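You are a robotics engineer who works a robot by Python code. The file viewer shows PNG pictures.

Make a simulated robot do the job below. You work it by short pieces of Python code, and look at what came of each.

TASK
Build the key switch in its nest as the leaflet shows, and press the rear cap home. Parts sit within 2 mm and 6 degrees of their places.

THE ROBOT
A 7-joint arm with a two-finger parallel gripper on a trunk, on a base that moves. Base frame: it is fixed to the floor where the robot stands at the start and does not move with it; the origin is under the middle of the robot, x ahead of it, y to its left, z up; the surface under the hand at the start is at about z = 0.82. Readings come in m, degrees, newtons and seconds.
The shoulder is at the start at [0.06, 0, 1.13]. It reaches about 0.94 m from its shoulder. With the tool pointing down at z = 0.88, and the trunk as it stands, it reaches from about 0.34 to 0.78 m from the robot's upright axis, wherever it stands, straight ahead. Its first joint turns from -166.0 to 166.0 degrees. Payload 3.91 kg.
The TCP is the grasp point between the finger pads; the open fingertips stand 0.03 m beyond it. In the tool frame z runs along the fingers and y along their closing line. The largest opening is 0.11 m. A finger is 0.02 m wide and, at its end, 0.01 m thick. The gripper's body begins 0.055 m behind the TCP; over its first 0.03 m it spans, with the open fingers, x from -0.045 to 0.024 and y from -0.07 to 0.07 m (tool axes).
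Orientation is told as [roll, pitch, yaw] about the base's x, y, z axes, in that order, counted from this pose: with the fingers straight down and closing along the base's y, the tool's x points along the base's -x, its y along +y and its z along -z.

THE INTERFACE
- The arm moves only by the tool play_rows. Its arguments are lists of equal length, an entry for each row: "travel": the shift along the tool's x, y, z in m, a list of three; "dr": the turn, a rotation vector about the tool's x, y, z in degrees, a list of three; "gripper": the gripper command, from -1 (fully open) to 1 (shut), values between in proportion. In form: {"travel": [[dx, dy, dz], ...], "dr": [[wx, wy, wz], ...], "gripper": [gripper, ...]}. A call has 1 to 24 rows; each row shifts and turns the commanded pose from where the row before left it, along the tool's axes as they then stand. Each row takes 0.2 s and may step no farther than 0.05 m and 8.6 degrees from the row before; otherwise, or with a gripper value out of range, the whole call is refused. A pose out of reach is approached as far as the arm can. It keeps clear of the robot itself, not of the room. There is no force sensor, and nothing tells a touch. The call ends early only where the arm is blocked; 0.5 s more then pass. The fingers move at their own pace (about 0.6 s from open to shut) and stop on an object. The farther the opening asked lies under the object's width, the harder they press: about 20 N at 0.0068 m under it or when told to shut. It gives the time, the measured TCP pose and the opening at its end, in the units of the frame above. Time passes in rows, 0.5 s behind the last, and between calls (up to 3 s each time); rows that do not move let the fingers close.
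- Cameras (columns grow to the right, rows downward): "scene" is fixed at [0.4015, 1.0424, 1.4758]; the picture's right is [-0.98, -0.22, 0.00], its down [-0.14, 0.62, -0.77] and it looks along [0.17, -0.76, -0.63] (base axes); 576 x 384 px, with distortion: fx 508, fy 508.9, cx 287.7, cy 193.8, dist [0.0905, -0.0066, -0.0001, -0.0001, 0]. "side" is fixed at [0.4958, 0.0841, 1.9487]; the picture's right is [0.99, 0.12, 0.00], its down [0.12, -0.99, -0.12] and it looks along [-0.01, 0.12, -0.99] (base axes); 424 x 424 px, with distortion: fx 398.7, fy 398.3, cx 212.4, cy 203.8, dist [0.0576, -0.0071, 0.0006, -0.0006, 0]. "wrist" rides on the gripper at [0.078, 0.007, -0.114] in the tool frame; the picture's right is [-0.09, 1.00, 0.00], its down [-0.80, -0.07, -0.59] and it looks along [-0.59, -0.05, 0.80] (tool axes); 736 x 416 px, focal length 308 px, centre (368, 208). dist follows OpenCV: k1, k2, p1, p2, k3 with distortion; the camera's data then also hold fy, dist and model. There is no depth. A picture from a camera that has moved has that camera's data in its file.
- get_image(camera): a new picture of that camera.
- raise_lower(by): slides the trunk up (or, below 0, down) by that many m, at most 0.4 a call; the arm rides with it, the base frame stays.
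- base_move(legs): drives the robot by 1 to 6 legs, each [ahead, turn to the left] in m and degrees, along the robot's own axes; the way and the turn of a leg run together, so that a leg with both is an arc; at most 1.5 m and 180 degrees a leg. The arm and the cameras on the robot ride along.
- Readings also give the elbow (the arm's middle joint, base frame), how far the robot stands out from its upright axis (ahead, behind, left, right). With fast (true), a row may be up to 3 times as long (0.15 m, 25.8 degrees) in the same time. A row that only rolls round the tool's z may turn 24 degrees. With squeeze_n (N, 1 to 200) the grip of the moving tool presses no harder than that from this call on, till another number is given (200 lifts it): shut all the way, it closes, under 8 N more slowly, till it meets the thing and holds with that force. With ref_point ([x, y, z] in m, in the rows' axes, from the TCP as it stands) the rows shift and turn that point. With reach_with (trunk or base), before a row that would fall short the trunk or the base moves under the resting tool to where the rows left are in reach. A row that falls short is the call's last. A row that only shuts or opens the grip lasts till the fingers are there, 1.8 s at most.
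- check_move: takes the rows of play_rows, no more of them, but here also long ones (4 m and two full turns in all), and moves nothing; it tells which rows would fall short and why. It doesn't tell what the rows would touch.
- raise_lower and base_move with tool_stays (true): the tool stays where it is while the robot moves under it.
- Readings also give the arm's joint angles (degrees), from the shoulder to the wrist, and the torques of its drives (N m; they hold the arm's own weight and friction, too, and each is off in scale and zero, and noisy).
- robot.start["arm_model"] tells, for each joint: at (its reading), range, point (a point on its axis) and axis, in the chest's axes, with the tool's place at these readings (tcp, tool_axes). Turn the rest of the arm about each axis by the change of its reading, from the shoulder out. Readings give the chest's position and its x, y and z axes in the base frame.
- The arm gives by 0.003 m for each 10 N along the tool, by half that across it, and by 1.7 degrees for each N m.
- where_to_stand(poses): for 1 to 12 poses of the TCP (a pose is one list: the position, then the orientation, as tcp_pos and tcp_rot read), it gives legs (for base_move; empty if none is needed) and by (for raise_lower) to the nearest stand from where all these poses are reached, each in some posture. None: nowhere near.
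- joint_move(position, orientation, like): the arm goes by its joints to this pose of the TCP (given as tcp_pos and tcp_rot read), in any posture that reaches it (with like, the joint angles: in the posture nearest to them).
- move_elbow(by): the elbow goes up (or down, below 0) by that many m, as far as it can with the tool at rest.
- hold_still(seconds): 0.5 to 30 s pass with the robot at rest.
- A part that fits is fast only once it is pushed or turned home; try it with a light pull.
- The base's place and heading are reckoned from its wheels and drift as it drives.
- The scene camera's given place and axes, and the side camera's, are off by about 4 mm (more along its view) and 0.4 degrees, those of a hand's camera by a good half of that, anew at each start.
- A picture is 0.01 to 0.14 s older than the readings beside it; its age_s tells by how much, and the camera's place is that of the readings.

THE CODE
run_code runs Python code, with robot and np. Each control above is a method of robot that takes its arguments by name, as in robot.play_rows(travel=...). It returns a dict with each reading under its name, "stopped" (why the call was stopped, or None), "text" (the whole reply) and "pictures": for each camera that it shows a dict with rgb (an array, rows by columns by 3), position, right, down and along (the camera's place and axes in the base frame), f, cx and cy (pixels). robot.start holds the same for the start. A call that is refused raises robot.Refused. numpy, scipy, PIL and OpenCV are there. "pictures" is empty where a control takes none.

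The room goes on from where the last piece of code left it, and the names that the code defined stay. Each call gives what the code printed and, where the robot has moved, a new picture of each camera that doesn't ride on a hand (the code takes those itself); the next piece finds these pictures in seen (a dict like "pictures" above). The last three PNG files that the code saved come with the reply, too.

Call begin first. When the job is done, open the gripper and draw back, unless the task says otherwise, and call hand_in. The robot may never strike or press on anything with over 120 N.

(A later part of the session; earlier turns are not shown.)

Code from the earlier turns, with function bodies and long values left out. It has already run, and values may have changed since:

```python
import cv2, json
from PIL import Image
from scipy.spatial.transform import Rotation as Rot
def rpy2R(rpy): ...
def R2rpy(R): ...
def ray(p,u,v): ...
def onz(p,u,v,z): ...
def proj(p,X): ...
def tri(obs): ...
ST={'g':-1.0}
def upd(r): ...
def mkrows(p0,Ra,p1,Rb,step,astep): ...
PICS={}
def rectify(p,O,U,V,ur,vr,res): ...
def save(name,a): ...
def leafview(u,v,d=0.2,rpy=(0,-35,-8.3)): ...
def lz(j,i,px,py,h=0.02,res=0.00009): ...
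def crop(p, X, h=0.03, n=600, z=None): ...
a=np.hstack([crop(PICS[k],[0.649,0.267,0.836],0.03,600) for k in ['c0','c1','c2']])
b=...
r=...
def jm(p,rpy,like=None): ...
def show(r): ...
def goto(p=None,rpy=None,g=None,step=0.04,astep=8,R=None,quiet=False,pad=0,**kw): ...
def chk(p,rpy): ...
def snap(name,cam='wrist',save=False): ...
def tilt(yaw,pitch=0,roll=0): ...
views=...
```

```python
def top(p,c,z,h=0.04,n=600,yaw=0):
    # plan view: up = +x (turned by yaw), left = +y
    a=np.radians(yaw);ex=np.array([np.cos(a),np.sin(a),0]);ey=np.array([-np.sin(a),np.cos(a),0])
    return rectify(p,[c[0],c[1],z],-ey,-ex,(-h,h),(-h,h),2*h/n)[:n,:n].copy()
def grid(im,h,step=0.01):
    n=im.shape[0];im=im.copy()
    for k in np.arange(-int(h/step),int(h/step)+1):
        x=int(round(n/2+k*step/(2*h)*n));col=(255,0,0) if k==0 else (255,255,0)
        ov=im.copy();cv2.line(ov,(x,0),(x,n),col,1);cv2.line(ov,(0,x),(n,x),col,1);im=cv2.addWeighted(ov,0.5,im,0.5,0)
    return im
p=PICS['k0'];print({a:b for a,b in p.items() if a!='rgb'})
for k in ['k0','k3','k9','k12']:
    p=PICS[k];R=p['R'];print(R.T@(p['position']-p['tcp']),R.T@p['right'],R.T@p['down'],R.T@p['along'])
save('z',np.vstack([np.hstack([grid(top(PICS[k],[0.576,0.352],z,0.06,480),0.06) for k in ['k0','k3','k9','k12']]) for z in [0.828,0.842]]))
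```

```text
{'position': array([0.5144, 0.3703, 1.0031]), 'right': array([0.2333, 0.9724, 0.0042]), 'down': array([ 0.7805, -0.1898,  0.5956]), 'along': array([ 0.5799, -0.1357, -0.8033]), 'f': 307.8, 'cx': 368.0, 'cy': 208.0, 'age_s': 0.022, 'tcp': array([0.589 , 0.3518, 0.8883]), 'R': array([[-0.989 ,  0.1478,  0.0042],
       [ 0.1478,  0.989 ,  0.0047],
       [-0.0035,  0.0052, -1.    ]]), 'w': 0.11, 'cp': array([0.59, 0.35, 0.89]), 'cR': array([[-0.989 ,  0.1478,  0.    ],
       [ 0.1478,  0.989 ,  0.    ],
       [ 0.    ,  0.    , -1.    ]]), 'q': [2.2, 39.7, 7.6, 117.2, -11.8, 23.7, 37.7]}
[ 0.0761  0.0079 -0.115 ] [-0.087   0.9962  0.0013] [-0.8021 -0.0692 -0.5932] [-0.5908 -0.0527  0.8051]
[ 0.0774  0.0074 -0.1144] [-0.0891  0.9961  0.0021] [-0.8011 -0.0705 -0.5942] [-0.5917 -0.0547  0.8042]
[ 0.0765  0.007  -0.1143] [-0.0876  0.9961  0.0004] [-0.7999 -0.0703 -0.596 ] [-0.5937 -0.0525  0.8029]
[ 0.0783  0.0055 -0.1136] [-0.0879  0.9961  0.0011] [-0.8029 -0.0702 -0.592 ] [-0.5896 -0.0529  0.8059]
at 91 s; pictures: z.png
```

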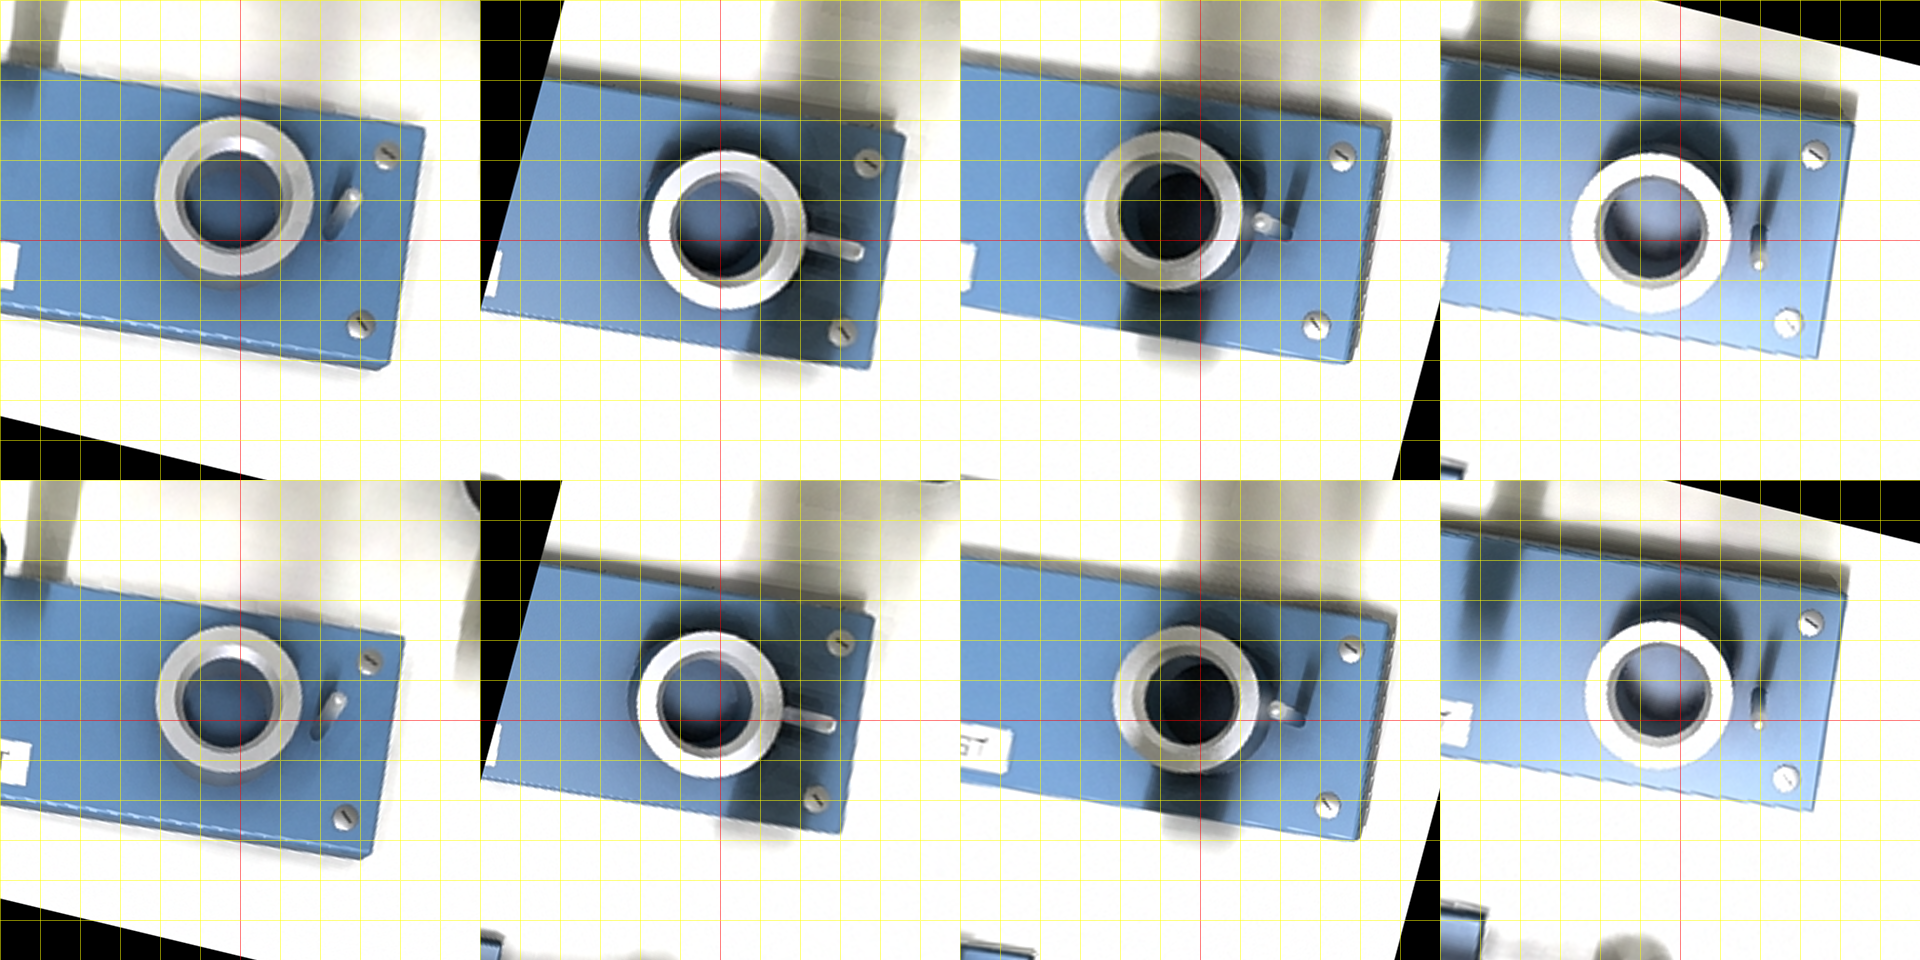

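```python
from scipy.optimize import least_squares
from scipy.ndimage import map_coordinates, gaussian_filter
def camR(p): 
    M=np.stack([p['right'],p['down'],p['along']],1);u,s,vt=np.linalg.svd(M);return u@vt
ks=[f'k{i}' for i in range(16)]
C_t=np.mean([PICS[k]['R'].T@(PICS[k]['position']-PICS[k]['tcp']) for k in ks],0)
C_R=Rot.from_matrix([PICS[k]['R'].T@camR(PICS[k]) for k in ks]).mean().as_matrix()
print(C_t,C_R.T)
r=robot.get_image(camera='wrist');print({k:v for k,v in r.items() if k!='pictures'})
F=307.8
def pj(Rc,tc,X):
    Y=(X-tc)@Rc
    return np.stack([368+F*Y[:,0]/Y[:,2],208+F*Y[:,1]/Y[:,2]],1)
MASK=np.ones((416,736),np.uint8)
cv2.fillPoly(MASK,[np.array([[0,416],[0,300],[130,250],[200,186],[236,150],[262,150],[272,190],[244,246],[472,232],[468,165],[472,132],[500,132],[535,160],[600,222],[640,240],[736,300],[736,416]])],0)
def circ(c,r,n,a0=0,a1=360):
    a=np.radians(np.linspace(a0,a1,n,endpoint=(a1-a0)<360));N=np.stack([np.cos(a),np.sin(a),0*a],1)
    return np.array(c)+r*N,N
def seg(a,b,nrm,n):
    t=np.linspace(0.08,0.92,n)[:,None];return np.array(a)*(1-t)+np.array(b)*t,np.tile(nrm,(n,1)).astype(float)
def place(P,N,c,psi):
    Rz=Rot.from_euler('z',psi,degrees=True).as_matrix();return P@Rz.T+np.array(c),N@Rz.T
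def nestmodel(m):
    cx,cy,psi,zp,zr,rr,sx,sy,sr,lx0,lx1,ly0,ly1,sy2=m
    L=[circ([0,0,zr],rr,48),circ([sx,sy,zp+0.0005],sr,12),circ([-sx,sy,zp+0.0005],sr,12),circ([sx,sy2,zp+0.0005],sr,12),circ([-sx,sy2,zp+0.0005],sr,12),
       seg([lx0,ly0,zp],[lx0,ly1,zp],[-1,0,0],20),seg([lx1,ly0,zp],[lx1,ly1,zp],[1,0,0],20),seg([lx0,ly0,zp],[lx1,ly0,zp],[0,-1,0],6),seg([lx0,ly1,zp],[lx1,ly1,zp],[0,1,0],6)]
    return place(np.vstack([l[0] for l in L]),np.vstack([l[1] for l in L]),[cx,cy,0],psi)
def edges(img,Rc,tc,P,N,rng,pol=-1,mask=MASK,thr=6):
    uv=pj(Rc,tc,P);Tn=np.cross([0,0,1.],N) if N.ndim==2 else None
    uv2=pj(Rc,tc,P+1e-4*N);uv3=pj(Rc,tc,P+1e-4*Tn)
    t=uv3-uv;t/=np.linalg.norm(t,axis=1)[:,None];n=np.stack([t[:,1],-t[:,0]],1);n*=np.sign(((uv2-uv)*n).sum(1))[:,None]
    s=np.arange(-rng-0.5,rng+0.51,0.25)
    Q=uv[:,None]+s[None,:,None]*n[:,None]
    ok=(Q[...,0].min(1)>1)&(Q[...,0].max(1)<734)&(Q[...,1].min(1)>1)&(Q[...,1].max(1)<414)&(((P-tc)@Rc)[:,2]>0.02)
    if mask is not None: ok&=map_coordinates(mask,[Q[...,1],Q[...,0]],order=0).min(1)>0
    v=map_coordinates(img,[Q[...,1],Q[...,0]],order=3,mode='nearest')
    g=(v[:,2:]-v[:,:-2])/0.5
    g=np.abs(g) if pol==0 else g*pol
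    j=g[:,1:-1].argmax(1)+1;i=np.arange(len(j));a,b,c=g[i,j-1],g[i,j],g[i,j+1]
    off=np.clip(0.5*(a-c)/(a-2*b+c-1e-9),-1,1);so=s[1:-1][j]+0.25*off
    ok&=(b>thr)&(b>=a)&(b>=c)
    return ok,uv+so[:,None]*n,n
def adj(Rc,tc,d): return Rc@Rot.from_rotvec(d[3:6]).as_matrix(), tc+Rc@d[:3]
save('z',np.hstack([grid(top(PICS[k],[0.592,0.45],0.828,0.15,900,-8.7),0.15) for k in ['k1','k13']]))
```

```text
[ 0.0773  0.0072 -0.1139] [[-0.0879  0.9961  0.0002]
 [-0.8013 -0.0706 -0.5941]
 [-0.5918 -0.0524  0.8044]]
{'stopped': None, 'text': 'taken', 'taken': ''}
at 91 s; pictures: z.png
```

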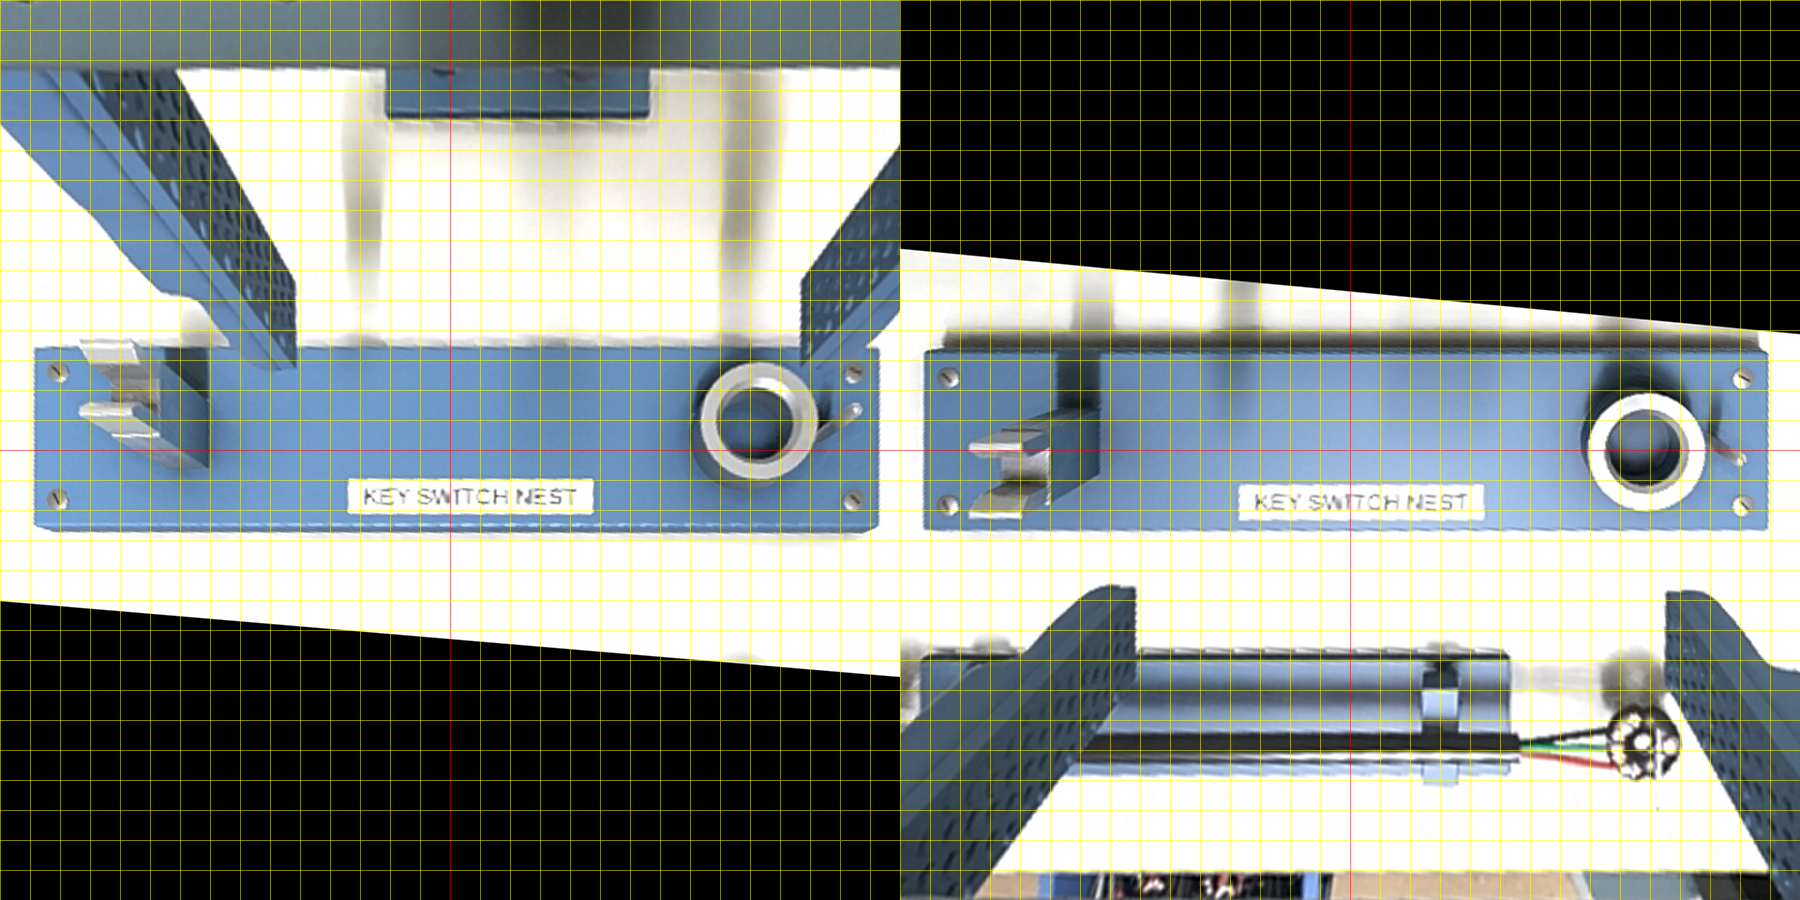

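```python
m0=np.array([0.581,0.356,-8.7,0.828,0.843,0.018,0.021,-0.037,0.0033,-0.0255,-0.014,0.050,0.131,0.227])
ks=[f'k{i}' for i in range(16)]+['a0']
IM={k:gaussian_filter(PICS[k]['rgb'][...,0].astype(float),0.7) for k in ks}
nv=len(ks)
def unpack(x): return x[:14],x[14:20],x[20:].reshape(nv,6)
def pose(k,he,d):
    Rc,tc=adj(camR(PICS[k]),PICS[k]['position'],he);return adj(Rc,tc,d)
x=np.concatenate([m0,np.zeros(6+6*nv)])
for it,rng in enumerate([6,5,3,2,1.5,1.5]):
    m,he,D=unpack(x);P,N=nestmodel(m)
    OBS=[edges(IM[k],*pose(k,he,D[i]),P,N,rng) for i,k in enumerate(ks)]
    def res(x):
        m,he,D=unpack(x);P,N=nestmodel(m);out=[]
        for i,k in enumerate(ks):
            ok,q,n=OBS[i];out.append(((pj(*pose(k,he,D[i]),P[ok])-q[ok])*n[ok]).sum(1)/0.3)
        e=np.concatenate(out);sc=3 if it<2 else 1.5
        e=np.sign(e)*sc*np.sqrt(np.log1p((e/sc)**2))
        return np.concatenate([e,(D/np.array([.0006]*3+[.002]*3)).ravel(),he/np.array([.003]*3+[.005]*3)])
    s=least_squares(res,x,x_scale=np.concatenate([[1e-3,1e-3,.3]+[1e-3]*11,np.tile([1e-3]*3+[3e-3]*3,nv+1)]),max_nfev=15);x=s.x
    m,he,D=unpack(x);print(it,s.cost,sum(o[0].sum() for o in OBS),m,he)
print(np.hstack([D[:,:3]*1000,np.degrees(D[:,3:])]).round(2))
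cov=np.linalg.inv(s.jac.T@s.jac);print('sd',np.sqrt(np.diag(cov))[:20]*1000)
def draw(im,uv,col=(255,0,0),s=1):
    for u,v in uv:
        if np.isfinite(u) and abs(u)<1e4 and abs(v)<1e4: cv2.circle(im,(int(round((u+.5)*s-.5)),int(round((v+.5)*s-.5))),1,col,-1)
    return im
out=[]
for i in [0,3,4,9,12,13]:
    k=ks[i];im=cv2.resize(PICS[k]['rgb'][:200,200:580],None,fx=2.5,fy=2.5,interpolation=cv2.INTER_CUBIC)
    out.append(draw(im,pj(*pose(k,he,D[i]),nestmodel(m)[0])-[200,0],s=2.5))
save('z',np.vstack([np.hstack(out[2*j:2*j+2]) for j in range(3)]))
```

```text
0 2675.129251080456 1803 [ 0.5816  0.3552 -8.6958  0.83    0.8436  0.018   0.021  -0.0358  0.0029 -0.0256 -0.0141  0.0497  0.1302  0.2249] [ 0.0009  0.0007  0.0011  0.0011  0.0007 -0.003 ]
1 2393.4181073810373 1790 [ 0.5817  0.3551 -8.6725  0.8297  0.8434  0.0181  0.021  -0.0359  0.0031 -0.0257 -0.0141  0.0499  0.1308  0.2261] [ 0.0006  0.0008  0.0005  0.0009  0.0017 -0.0026]
2 585.9412263349014 1793 [ 0.5814  0.3552 -8.5884  0.8297  0.8433  0.0181  0.0211 -0.0359  0.0031 -0.0256 -0.0141  0.0499  0.1306  0.2259] [ 0.0007  0.0009  0.0008  0.0024  0.0017 -0.0034]
3 562.8170252882903 1822 [ 0.5814  0.3552 -8.5953  0.8295  0.843   0.0181  0.0211 -0.0359  0.0031 -0.0257 -0.0141  0.0499  0.1307  0.2261] [ 0.0006  0.0008  0.0008  0.0026  0.0021 -0.0031]
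4 533.5831531881549 1821 [ 0.5814  0.3552 -8.5906  0.8294  0.8429  0.0181  0.0211 -0.0359  0.0031 -0.0257 -0.0141  0.0499  0.1308  0.2262] [ 0.0007  0.0007  0.0008  0.0024  0.002  -0.0032]
5 530.9686221155397 1821 [ 0.5814  0.3552 -8.5952  0.8294  0.8429  0.0181  0.0211 -0.0359  0.0031 -0.0257 -0.0141  0.0499  0.1308  0.2262] [ 0.0007  0.0007  0.0009  0.0025  0.002  -0.0032]
[[-0.43 -0.43  0.54 -0.07 -0.03 -0.03]
 [ 0.5  -0.64 -0.31  0.05  0.07  0.13]
 [-0.8   1.01 -0.33 -0.13  0.18 -0.06]
 [ 0.29 -0.74 -0.14  0.12  0.01  0.06]
 [ 0.41  0.37  0.4   0.    0.07  0.03]
 [ 0.18  0.11 -0.11 -0.07  0.08  0.09]
 [ 0.81 -0.18 -1.23 -0.05  0.11  0.04]
 [ 0.47 -0.29 -0.21 -0.15 -0.04 -0.06]
 [ 0.27 -0.05  0.14 -0.06 -0.03 -0.17]
 [-0.58 -0.32  0.4   0.05 -0.17 -0.11]
 [-0.1  -0.19  0.47 -0.01 -0.06  0.05]
 [-1.15  0.09  0.15  0.24 -0.16 -0.12]
 [ 1.12  0.27  0.41  0.14  0.06  0.12]
 [ 0.2   0.04 -0.29  0.24 -0.01  0.13]
 [-0.22  0.57 -0.04  0.   -0.11 -0.17]
 [-0.59  0.37  0.76 -0.19 -0.03 -0.02]
 [-0.36  0.04 -0.57 -0.1   0.08  0.06]]
sd [  0.1805   0.1815 170.5043   1.079    1.0425   0.092    0.1091   0.1848   0.02     0.1331   0.0765   0.2541   0.6652   1.1711   0.2577   0.6044
   0.91     1.1103   1.8581   2.4373]
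at 91 s; pictures: z.png
```

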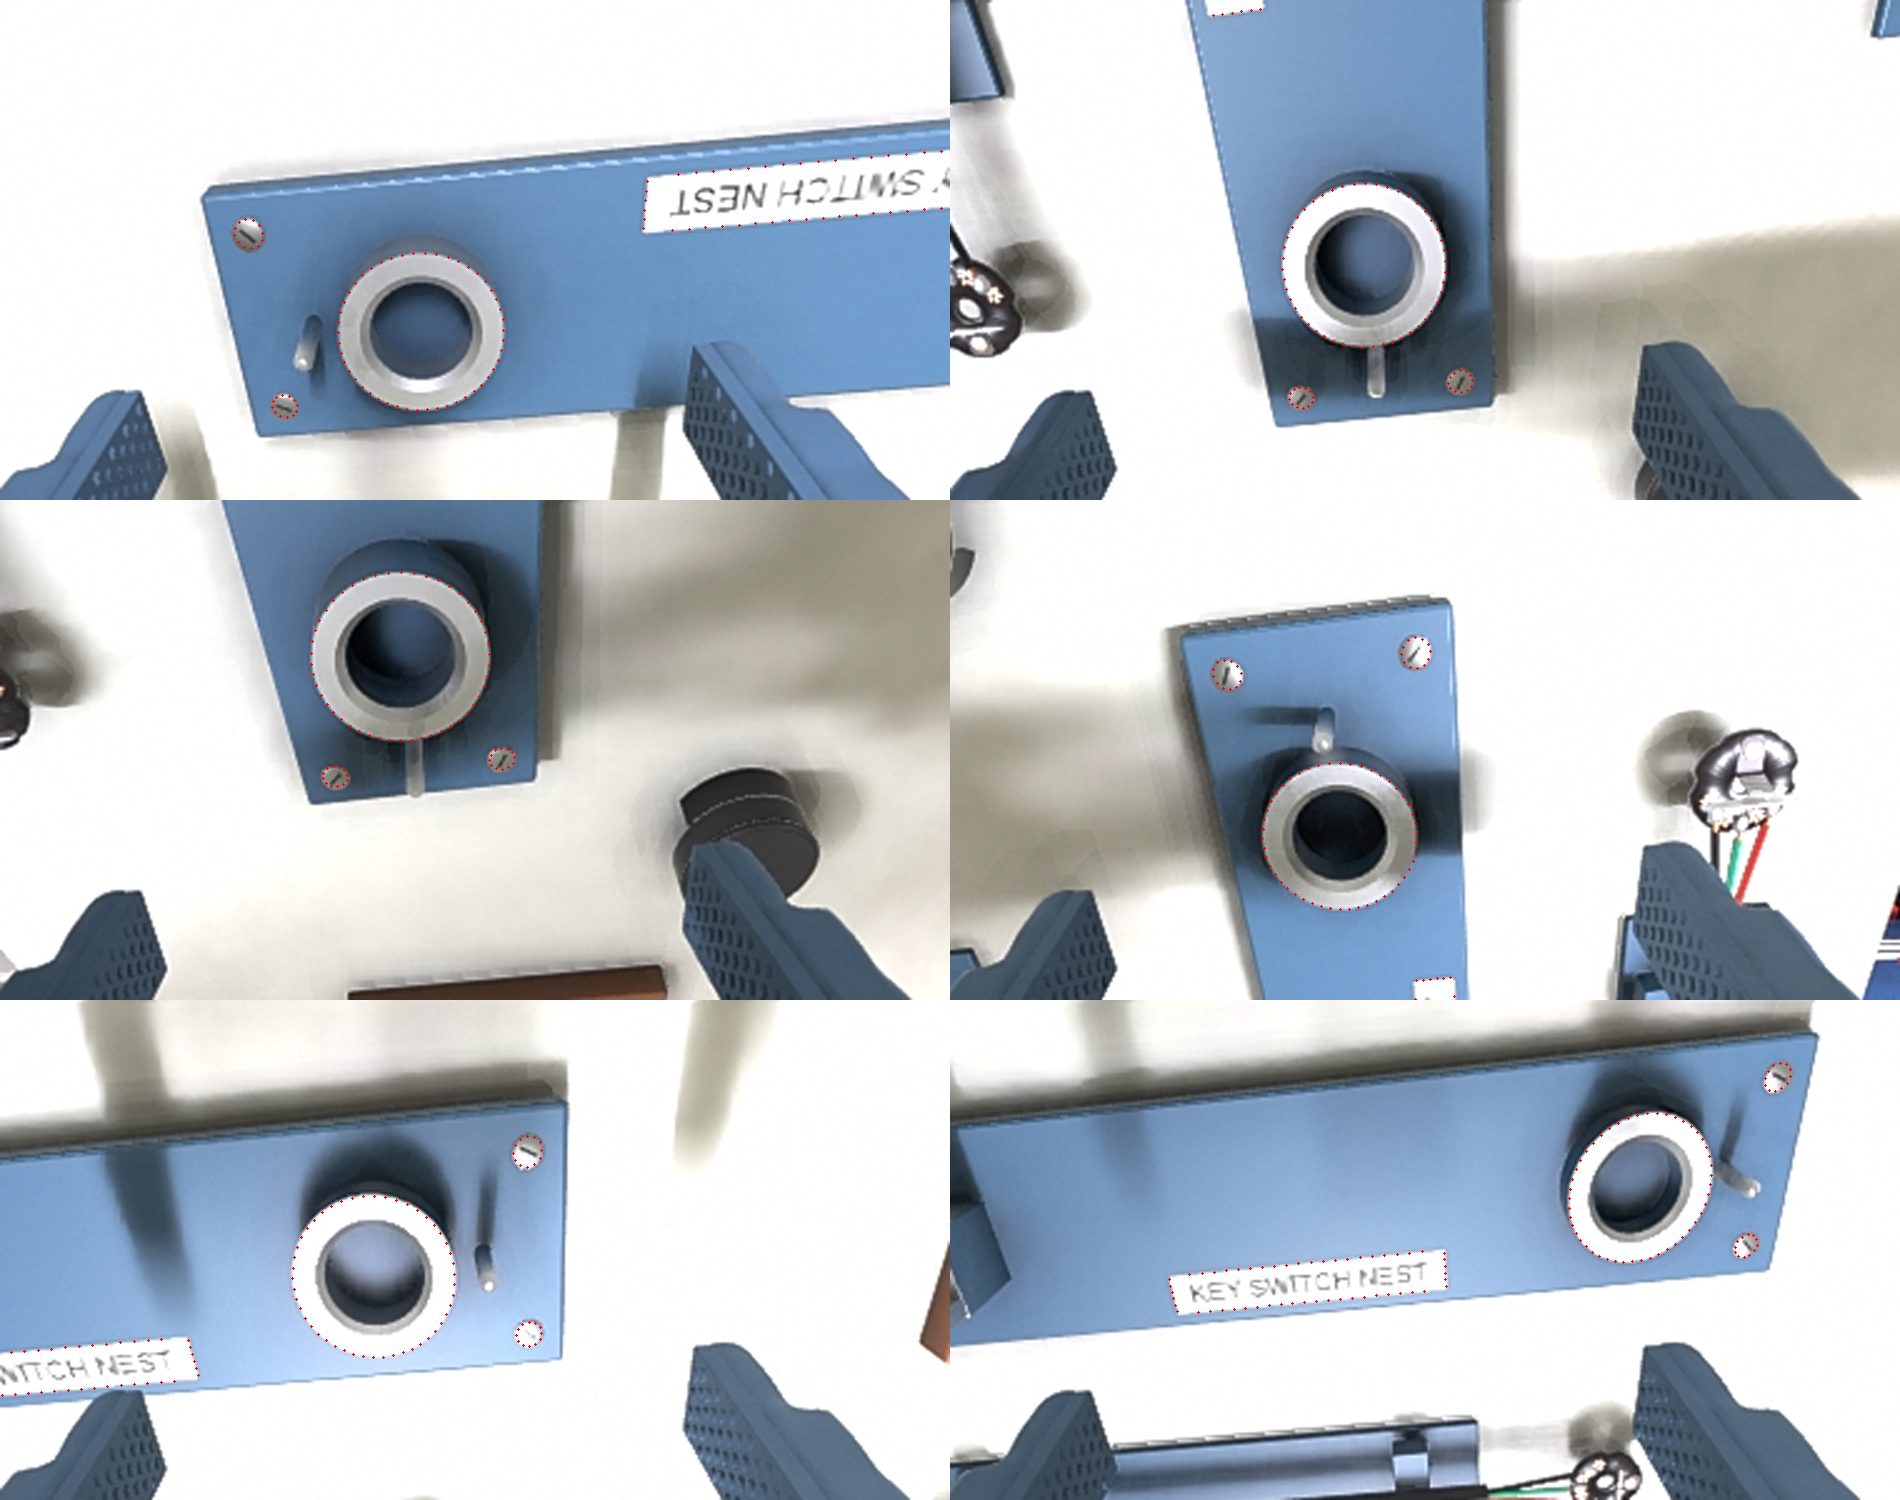

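```python
HR,Ht=adj(C_R,C_t,he);print(Ht,HR.T)
for i,k in enumerate(ks[:16]):
    Rc,tc=pose(k,he,D[i]);Rt=Rc@HR.T;pt=tc-Rt@Ht;p=PICS[k]
    Rp=camR(p)@C_R.T;pp=p['position']-Rp@C_t
    f=lambda A,B:Rot.from_matrix(A@B.T).as_rotvec(degrees=True).round(2)
    print(k,'vs cmd',((pt-p['cp'])*1e3).round(1),f(Rt,p['cR']),'vs read',((pt-p['tcp'])*1e3).round(1),f(Rt,p['R']),'vs pic',((pt-pp)*1e3).round(1),f(Rt,Rp))
```

```text
[ 0.0761  0.0077 -0.1136] [[-0.0842  0.9965  0.0005]
 [-0.803  -0.0675 -0.5921]
 [-0.59   -0.0503  0.8059]]
k0 vs cmd [ 0.1  1.8 -1.3] [ 0.17 -0.22  0.06] vs read [ 1.1 -0.   0.4] [-0.1   0.02  0.06] vs pic [ 0.  -0.5 -0.6] [-0.06 -0.06  0.01]
k1 vs cmd [ 0.5  2.  -0.8] [ 0.28 -0.17 -0.03] vs read [ 1.  -0.1  0.7] [ 0.02  0.07 -0.13] vs pic [-0.6  0.9 -0.2] [ 0.14  0.02 -0.06]
k2 vs cmd [ 1.3  0.4 -0.3] [ 0.1  -0.31  0.21] vs read [0.2 0.7 1.2] [-0.15 -0.12  0.21] vs pic [ 0.1 -0.9  1. ] [-0.05 -0.16  0.15]
k3 vs cmd [1.4 0.4 0.1] [ 0.31 -0.1  -0.21] vs read [0.5 0.9 0. ] [ 0.13  0.03 -0.11] vs pic [ 0.6  0.8 -0.5] [ 0.11 -0.07 -0.04]
k4 vs cmd [ 2.1  0.  -0.4] [-0.12 -0.04 -0.05] vs read [ 1.2  0.6 -0.7] [-0.02 -0.05  0.15] vs pic [ 0.4 -0.7  0.1] [-0.01 -0.06  0.04]
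k5 vs cmd [ 1.3  0.6 -0. ] [ 0.32 -0.31 -0.08] vs read [ 0.3  0.2 -0.4] [ 0.26 -0.09 -0.24] vs pic [0.3 0.3 0.2] [ 0.08 -0.1  -0.06]
k6 vs cmd [ 0.5  0.8 -0.6] [ 0.15 -0.23  0.22] vs read [ 0.7  0.1 -0.1] [ 0.16 -0.14  0.12] vs pic [-0.8  1.3  0.7] [ 0.08 -0.07  0.07]
k7 vs cmd [ 0.7  0.7 -0.2] [-0.04 -0.19  0.2 ] vs read [ 0.5  0.7 -0.2] [-0.04 -0.19 -0.  ] vs pic [0.  0.3 0.3] [-0.1  -0.13 -0.03]
k8 vs cmd [ 1.8  0.  -0.7] [-0.08  0.02  0.18] vs read [0.2 0.6 0.6] [-0.11 -0.12  0.08] vs pic [ 0.1  0.2 -0.1] [-0.08 -0.12  0.12]
k9 vs cmd [1.2 0.5 0. ] [-0.17 -0.19  0.1 ] vs read [1.3 0.6 0. ] [ 0.02 -0.22 -0.  ] vs pic [ 0.9 -0.4 -0.6] [-0.1  -0.18 -0.02]
k10 vs cmd [-1.   1.9 -0.8] [-0.13  0.07  0.03] vs read [ 1.1  0.2 -0.2] [ 0.07  0.03 -0.17] vs pic [ 0.3  0.1 -0.5] [ 0.01 -0.02 -0.08]
k11 vs cmd [ 1.8  1.  -0.6] [-0.17 -0.35  0.21] vs read [ 0.2  0.7 -0.8] [-0.08 -0.29 -0.09] vs pic [ 1.5  0.5 -0.4] [-0.1  -0.29  0.01]
k12 vs cmd [ 1.6  0.6 -0.4] [-0.25 -0.35  0.04] vs read [ 1.1  0.3 -0.9] [-0.14 -0.26 -0.06] vs pic [-0.5 -1.2 -0.4] [-0.15 -0.11 -0.06]
k13 vs cmd [ 1.6  0.7 -0.1] [-0.2  -0.26 -0.19] vs read [ 1.9 -0.9 -0.2] [-0.08 -0.17  0.01] vs pic [ 0.6 -0.3 -0.1] [-0.12 -0.22 -0.11]
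k14 vs cmd [0.7 1.  0.4] [ 0.07 -0.25  0.28] vs read [ 1.  -0.3  0. ] [-0.13 -0.22  0.18] vs pic [0.6 0.3 0.4] [-0.05 -0.18  0.07]
k15 vs cmd [1.3 0.8 1.1] [ 0.09 -0.16 -0.04] vs read [ 0.1  0.4 -0.1] [-0.01 -0.15 -0.04] vs pic [ 0.9 -0.9 -0.1] [-0.08 -0.17  0.  ]
at 91 s; pictures: none, as the robot has not moved
```

```python
NM=m.copy();HE=he.copy()
def fix(p):
    # calibrated camera pose, fused from the reading and the picture's data
    Rp=camR(p)@C_R.T;pp=p['position']-Rp@C_t
    Rt=Rot.from_matrix([p['R'],p['R'],Rp]).mean().as_matrix();pt=0.5*(p['tcp']+pp)
    setpose(p,Rt,pt);return p
def setpose(p,Rt,pt):
    Rc=Rt@HR;p['position']=pt+Rt@Ht;p['right'],p['down'],p['along']=Rc.T;p['Rt']=Rt;p['pt']=pt
_snap=snap
def snap(name,save=False): return fix(_snap(name,save=save))
for i,k in enumerate(ks):
    Rc,tc=pose(k,he,D[i]);Rt=Rc@HR.T;setpose(PICS[k],Rt,tc-Rt@Ht)
for k in ['a1','a2','b0','b1','b2','b3','c0','c1','c2','d0','d1','d2']: fix(PICS[k])
def gw(w): return float(np.clip(1-2*w/0.11,-1,1))
def tproj(X): return pj(HR,Ht,np.atleast_2d(np.array(X,float)))
def zoom(p,u0,u1,v0,v1,s): return cv2.resize(p['rgb'][v0:v1,u0:u1],None,fx=s,fy=s,interpolation=cv2.INTER_CUBIC)
goto([0.64,0.47,0.95],[0,0,-8.6])
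out=[]
for w in [0.06,0.035,0.015,0.0]:
    goto(g=gw(w),pad=2);p=snap(f'f{w}')
    im=zoom(p,280,460,120,260,5);h=ST['w']/2
    pts=[[x,y*h,z] for x in(-.01,.01) for y in(-1,1) for z in np.arange(0.03,-0.031,-0.005)]+[[x,y*h,0.03] for x in np.arange(-.01,.011,.0025) for y in(-1,1)]
    out.append(draw(im,tproj(pts)-[280,120],s=5))
save('z',np.vstack([np.hstack(out[:2]),np.hstack(out[2:])]))
```

```text
t 92.6 pos [0.6405, 0.4699, 0.95] rot [0.0, 0.1, -8.4] err [ 0.5 -0.1  0. ] [0.01 0.1  0.2 ] w 0.11 stop None q [-4.8, 41.8, 13.1, 96.9, -12.8, 42.8, 47.3] tq [0.04, -15.55, 1.39, -4.19, 0.12, -0.09, -0.08]
t 93.8 pos [0.6398, 0.4709, 0.9504] rot [0.1, 0.0, -8.4] err [-0.2  0.9  0.4] [ 0.1  -0.01  0.2 ] w 0.0601 stop None q [-4.8, 41.8, 13.1, 97.1, -12.8, 42.6, 47.3] tq [-0.47, -15.22, 1.22, -4.14, 0.06, 0.0, -0.04]
t 94.8 pos [0.6399, 0.4711, 0.9503] rot [0.1, 0.0, -8.4] err [-0.1  1.1  0.3] [ 0.1  -0.01  0.2 ] w 0.0353 stop None q [-4.8, 41.8, 13.1, 97.1, -12.8, 42.6, 47.4] tq [-0.53, -15.29, 1.14, -4.27, 0.06, 0.0, -0.06]
t 95.8 pos [0.6399, 0.4712, 0.9501] rot [0.1, 0.0, -8.4] err [-0.1  1.2  0.1] [ 0.1  -0.01  0.2 ] w 0.0152 stop None q [-4.8, 41.8, 13.1, 97.0, -12.8, 42.6, 47.4] tq [-0.54, -15.18, 1.15, -4.17, 0.06, 0.0, -0.04]
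t 96.8 pos [0.64, 0.4713, 0.95] rot [0.1, 0.0, -8.4] err [0.  1.3 0. ] [ 0.1  -0.01  0.2 ] w 0.0002 stop None q [-4.9, 41.8, 13.1, 97.0, -12.8, 42.6, 47.4] tq [-0.52, -15.15, 1.18, -4.25, 0.06, -0.01, -0.06]
at 97 s; pictures: scene, side, z.png
```

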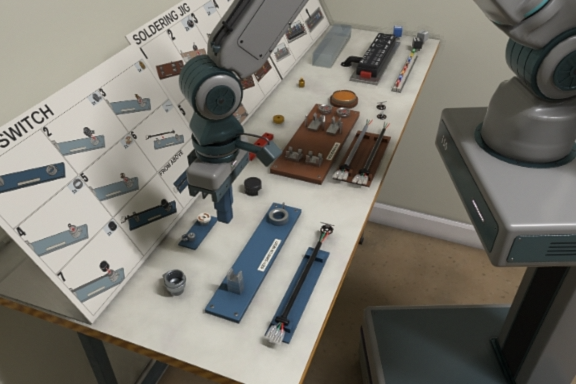

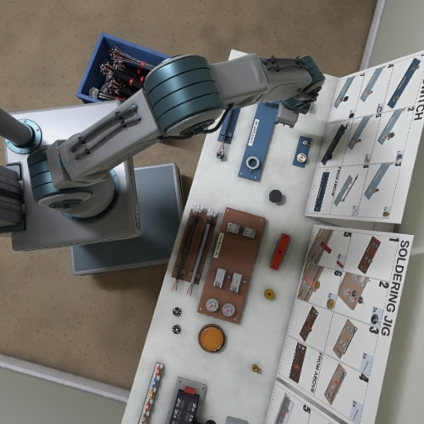

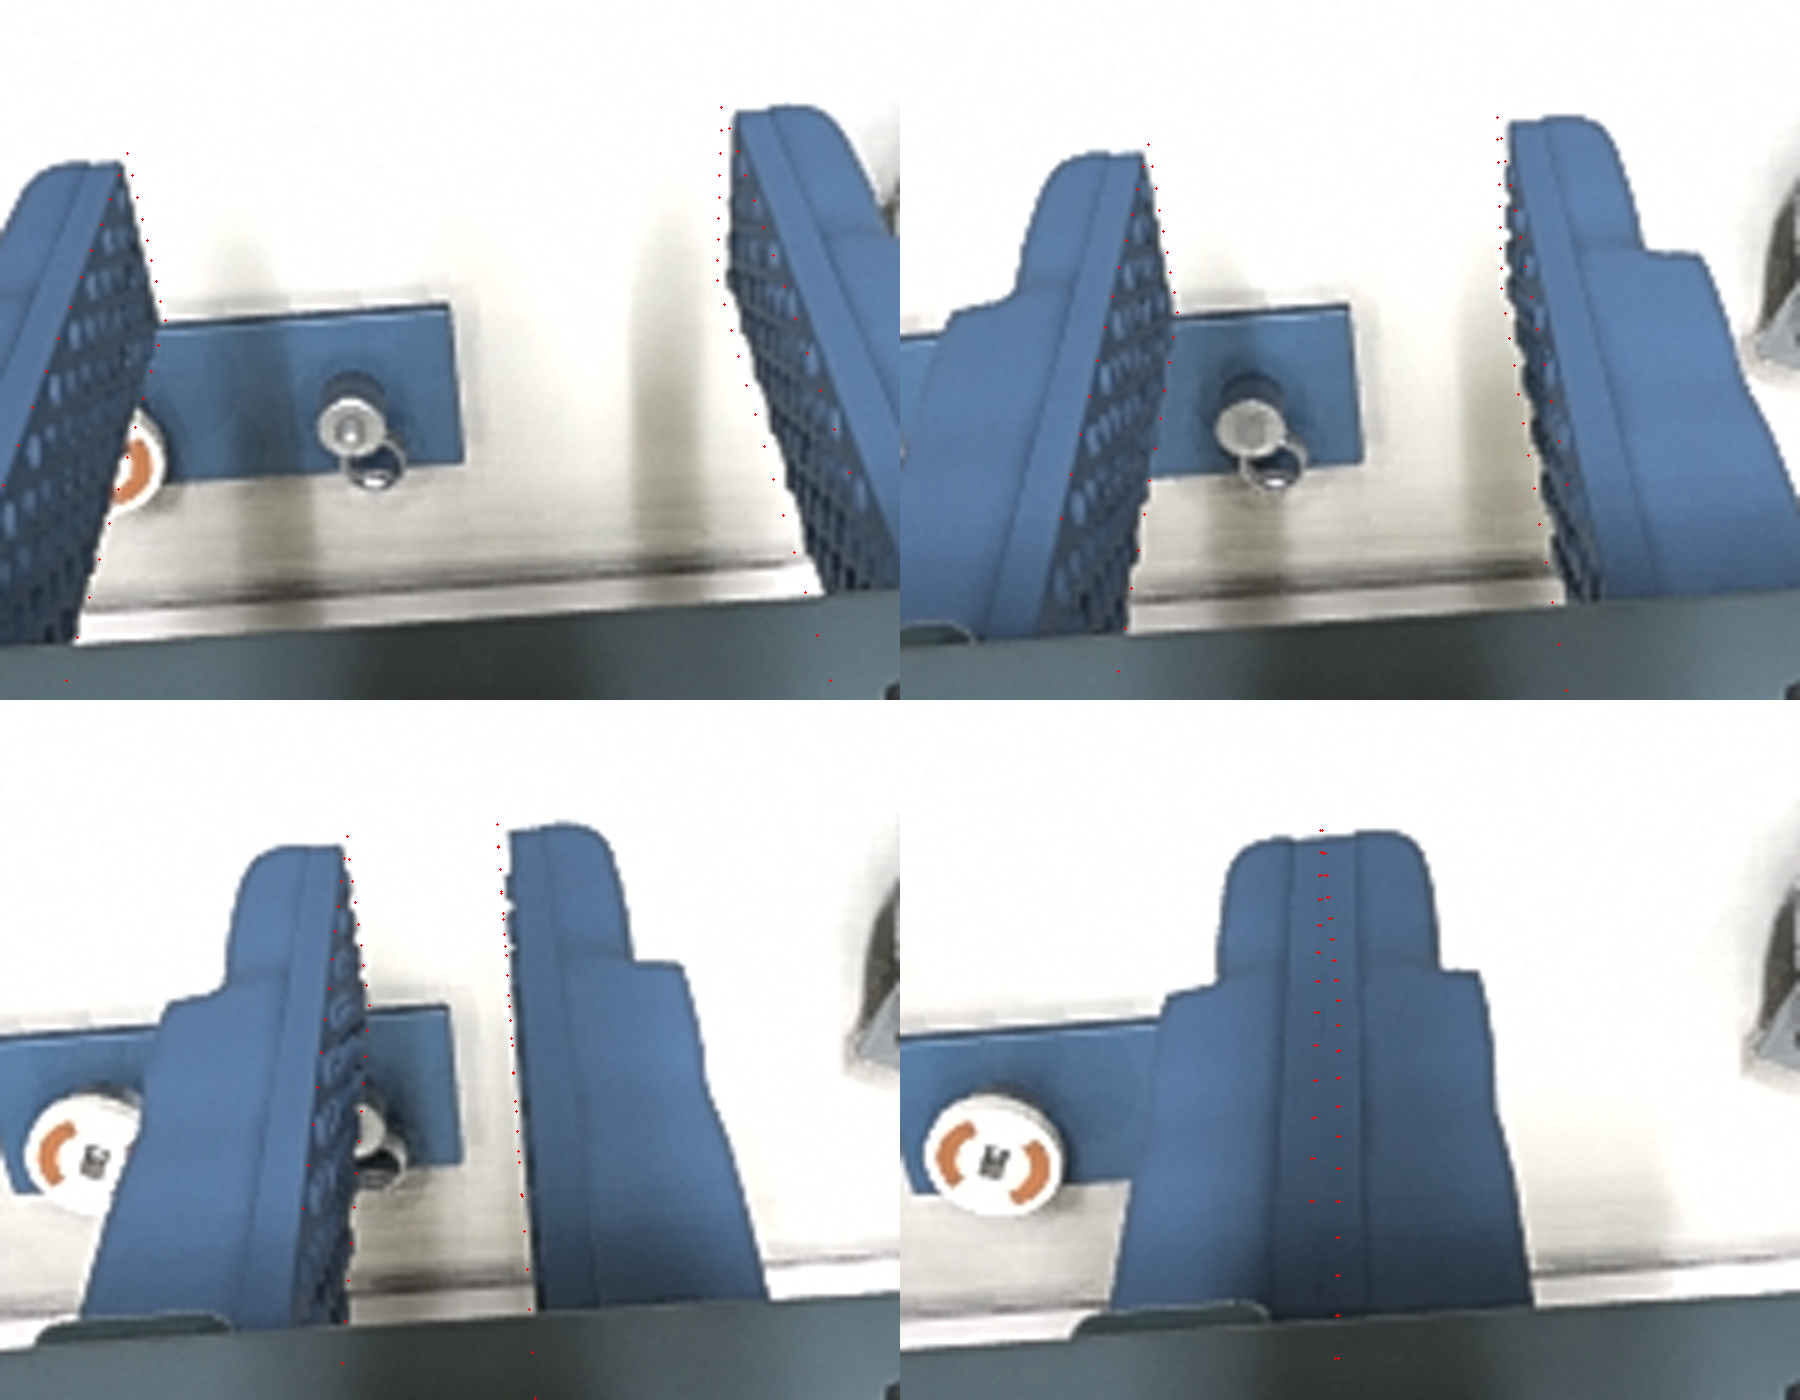

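```python
goto(g=-1)
Hc=np.array([0.703,0.549,0.84])
def viewpose(X,yaw,pitch,dist,row=105):
    # TCP pose such that X is seen at the given picture row, at this distance
    R=tilt(yaw,pitch);d=HR@np.array([0,(row-208)/F,1]);d/=np.linalg.norm(d)
    return np.array(X)-R@(Ht+d*dist),R
def tipz(pp,R): return min((pp+R@np.array([x,y,0.03]))[2] for x in(-.01,.01) for y in(-.06,.06))
for i,(y,pi,dist,row) in enumerate([(-8.6,17,0.19,105),(-8.6,0,0.18,105),(-8.6,-35,0.19,90),(-60,-35,0.19,90),(-60,0,0.185,105),(45,0,0.185,105),(45,-35,0.19,90)]):
    pp,R=viewpose(Hc,y,pi,dist,row);print(pp,tipz(pp,R))
    goto(pp,R=R,pad=2,quiet=True);snap(f'h{i}')
show(ST['r'])
ims=[crop(PICS[f'h{i}'],Hc,0.035,480) for i in range(7)]+[crop(PICS['a1'],Hc,0.035,480)]
save('z',np.vstack([np.hstack(ims[:4]),np.hstack(ims[4:])]))
```

```text
t 97.8 pos [0.6403, 0.4698, 0.9502] rot [0.0, 0.1, -8.4] err [ 0.3 -0.2  0.2] [0.01 0.1  0.2 ] w 0.11 stop None q [-4.9, 41.9, 13.1, 96.9, -12.8, 42.7, 47.4] tq [-0.61, -14.95, 1.09, -4.33, 0.04, -0.02, -0.04]
[0.7393 0.5407 0.899 ] 0.8673670369434878
[0.7236 0.5428 0.8977] 0.8677299501867368
[0.6841 0.5484 0.912 ] 0.8816479319948526
[0.6908 0.5634 0.912 ] 0.8816479319948526
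[0.7104 0.5304 0.9025] 0.8724904465947808
[0.719  0.5609 0.9025] 0.8724904465947808
[0.6923 0.5335 0.912 ] 0.8816479319948526
t 111.6 pos [0.692, 0.5324, 0.9128] rot [0.0, -35.1, 45.0] err [-0.3 -1.1  0.8] [ 0.07 -0.07 -0.  ] w 0.11 stop None q [-3.9, 46.7, 13.2, 104.9, -22.9, -4.5, 3.3] tq [-1.01, -15.84, 1.27, -3.79, 0.11, -0.64, -0.03]
at 112 s; pictures: scene, side, z.png
```

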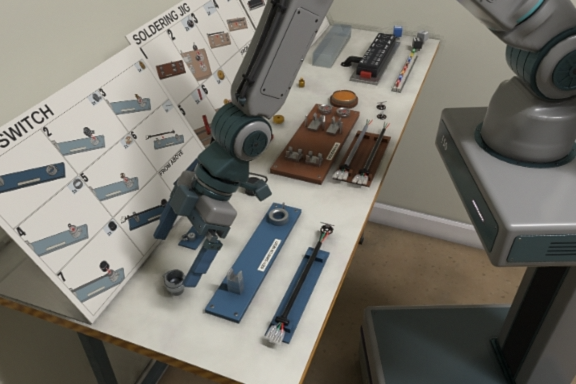

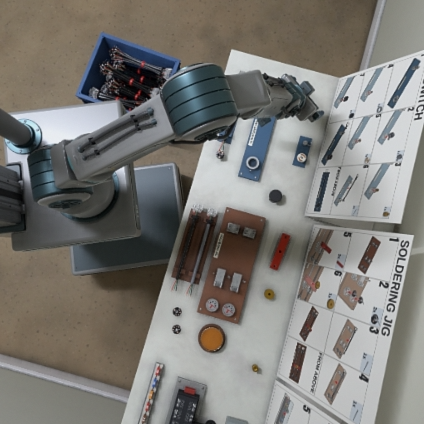

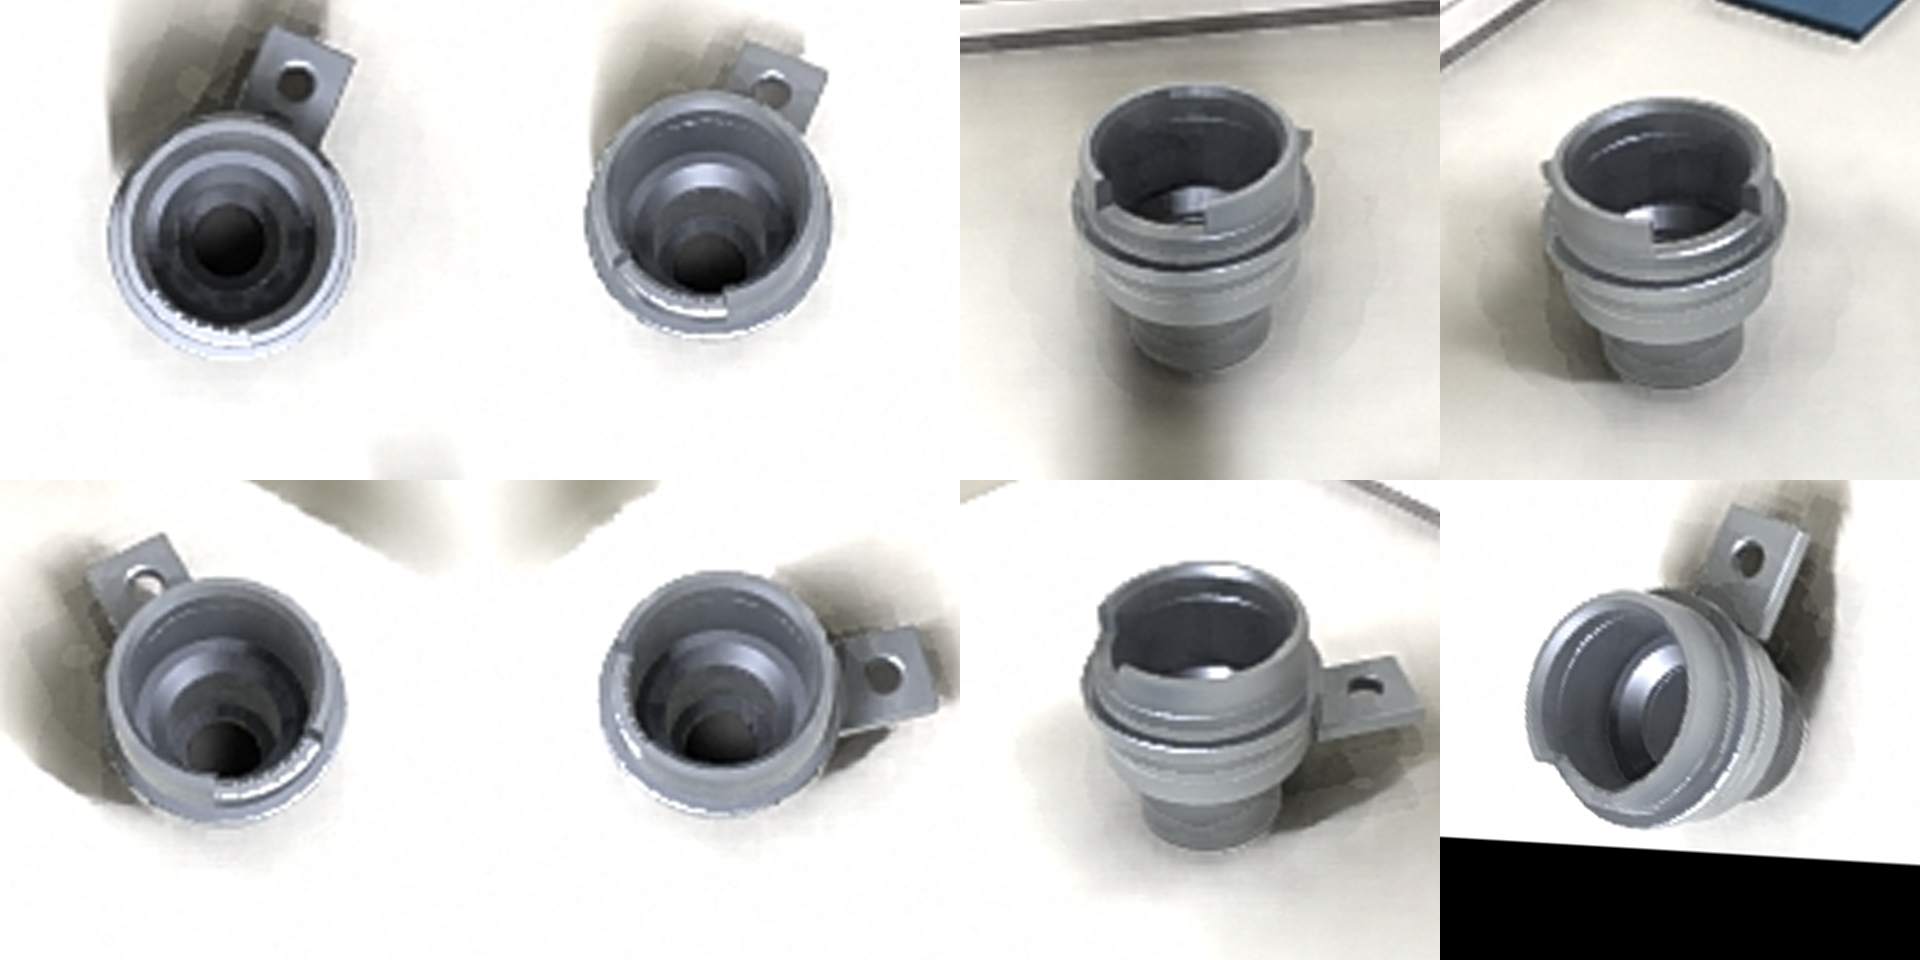

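```python
def cframe(p,X):
    X=np.array(X,float);d=X-p['position'];d/=np.linalg.norm(d)
    U=-np.array(p['right']);U=U-d*(U@d);U/=np.linalg.norm(U);return X,U,np.cross(d,U),d
def c2p(p,X,h,n,px,py):
    X,U,V,d=cframe(p,X);return proj(p,X+U*(-h+px*2*h/n)+V*(-h+py*2*h/n))[0]
def w2c(p,X,h,n,P):
    X,U,V,d=cframe(p,X);P=np.atleast_2d(P)-p['position'];Q=p['position']+P*(((X-p['position'])@d)/(P@d))[:,None]-X
    return np.stack([(Q@U+h)*n/2/h,(Q@V+h)*n/2/h],1)
def ctri(X,h,n,d): return tri([(PICS[k],*c2p(PICS[k],X,h,n,*v)) for k,v in d.items()])
hole=ctri(Hc,.035,480,{'h0':(296,82),'h1':(289,90),'h4':(143,103),'h5':(403,195),'h6':(406,206),'a1':(307,76)})
cA=ctri(Hc,.035,480,{'h0':(275,25),'h1':(265,42),'h4':(87,86),'h5':(436,150),'h6':(433,176),'a1':(290,24)})
cB=ctri(Hc,.035,480,{'h0':(356,60),'h1':(348,68),'h4':(164,54),'h5':(460,226),'h6':(463,222),'a1':(366,50)})
print(hole,cA,cB,sep='\n')
def fitcirc(obs,x0,fixz=None):
    # obs: list of (pic,u,v); circle level, params cx,cy,z,r
    rays=[ray(p,u,v) for p,u,v in obs]
    def f(x):
        z=x[2] if fixz is None else fixz
        return [(np.linalg.norm((o+d*(z-o[2])/d[2])[:2]-x[:2])-x[3])*1000 for o,d in rays]+[(x[2]-x0[2])*1]
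    s=least_squares(f,x0,x_scale=1e-3);return s.x,np.round(s.fun,2)
def cobs(X,h,n,d): return [(PICS[k],*c2p(PICS[k],X,h,n,*v)) for k,vs in d.items() for v in vs]
rim={'h1':[(225,88),(122,190),(337,190)],'h2':[(230,85),(125,150),(335,150),(290,205)],'h3':[(222,98),(116,165),(329,165),(165,218)],'h4':[(217,97),(108,200),(326,200)],'h5':[(248,91),(352,190),(270,292)],'h6':[(247,81),(348,140),(250,203)]}
print('rim',fitcirc(cobs(Hc,.035,480,rim),[0.703,0.549,0.855,0.015]))
bead={'h0':[(108,240),(356,235),(230,360)],'h1':[(105,222),(351,218),(230,339)],'h2':[(113,207),(354,200),(235,268)],'h3':[(102,225),(348,212),(225,285)],'h4':[(346,222),(230,345)],'h5':[(119,215),(240,335)],'h6':[(124,202),(240,265)]}
print('bead',fitcirc(cobs(Hc,.035,480,bead),[0.703,0.549,0.848,0.017]))
base={'h2':[(240,373),(170,325),(311,322)],'h3':[(232,388),(163,342),(304,340)],'h6':[(252,370),(182,325),(321,322)]}
print('base',fitcirc(cobs(Hc,.035,480,base),[0.703,0.549,0.822,0.011]))
```

```text
(array([0.7249, 0.5355, 0.8387]), [0.98, 0.65, 1.06, 0.46, 0.48, 0.49])
(array([0.7337, 0.5367, 0.8387]), [0.88, 1.03, 1.23, 0.76, 0.41, 0.37])
(array([0.7261, 0.5261, 0.8387]), [1.03, 0.51, 0.67, 0.15, 0.96, 1.19])
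rim (array([0.7052, 0.55  , 0.8556, 0.0148]), array([ 0.33, -0.42, -0.36,  0.43, -0.99,  0.59,  1.33, -0.98, -0.78,  0.82,  0.6 ,  0.78,  0.53, -0.92, -0.55, -0.48, -0.01,  1.06,  0.26, -1.25,
        0.  ]))
bead (array([0.7046, 0.55  , 0.8479, 0.0174]), array([-0.09,  0.05,  0.89,  0.15, -0.48,  0.56, -0.95,  0.65, -0.93,  0.31,  0.41,  1.17, -0.67, -0.01, -0.13,  0.63, -0.85, -0.74, -0.  ]))
base (array([0.7049, 0.5498, 0.8214, 0.0109]), array([-0.36, -0.3 ,  0.45,  0.94, -0.21,  0.38, -0.71, -0.29,  0.11, -0.  ]))
at 112 s; pictures: none, as the robot has not moved
```

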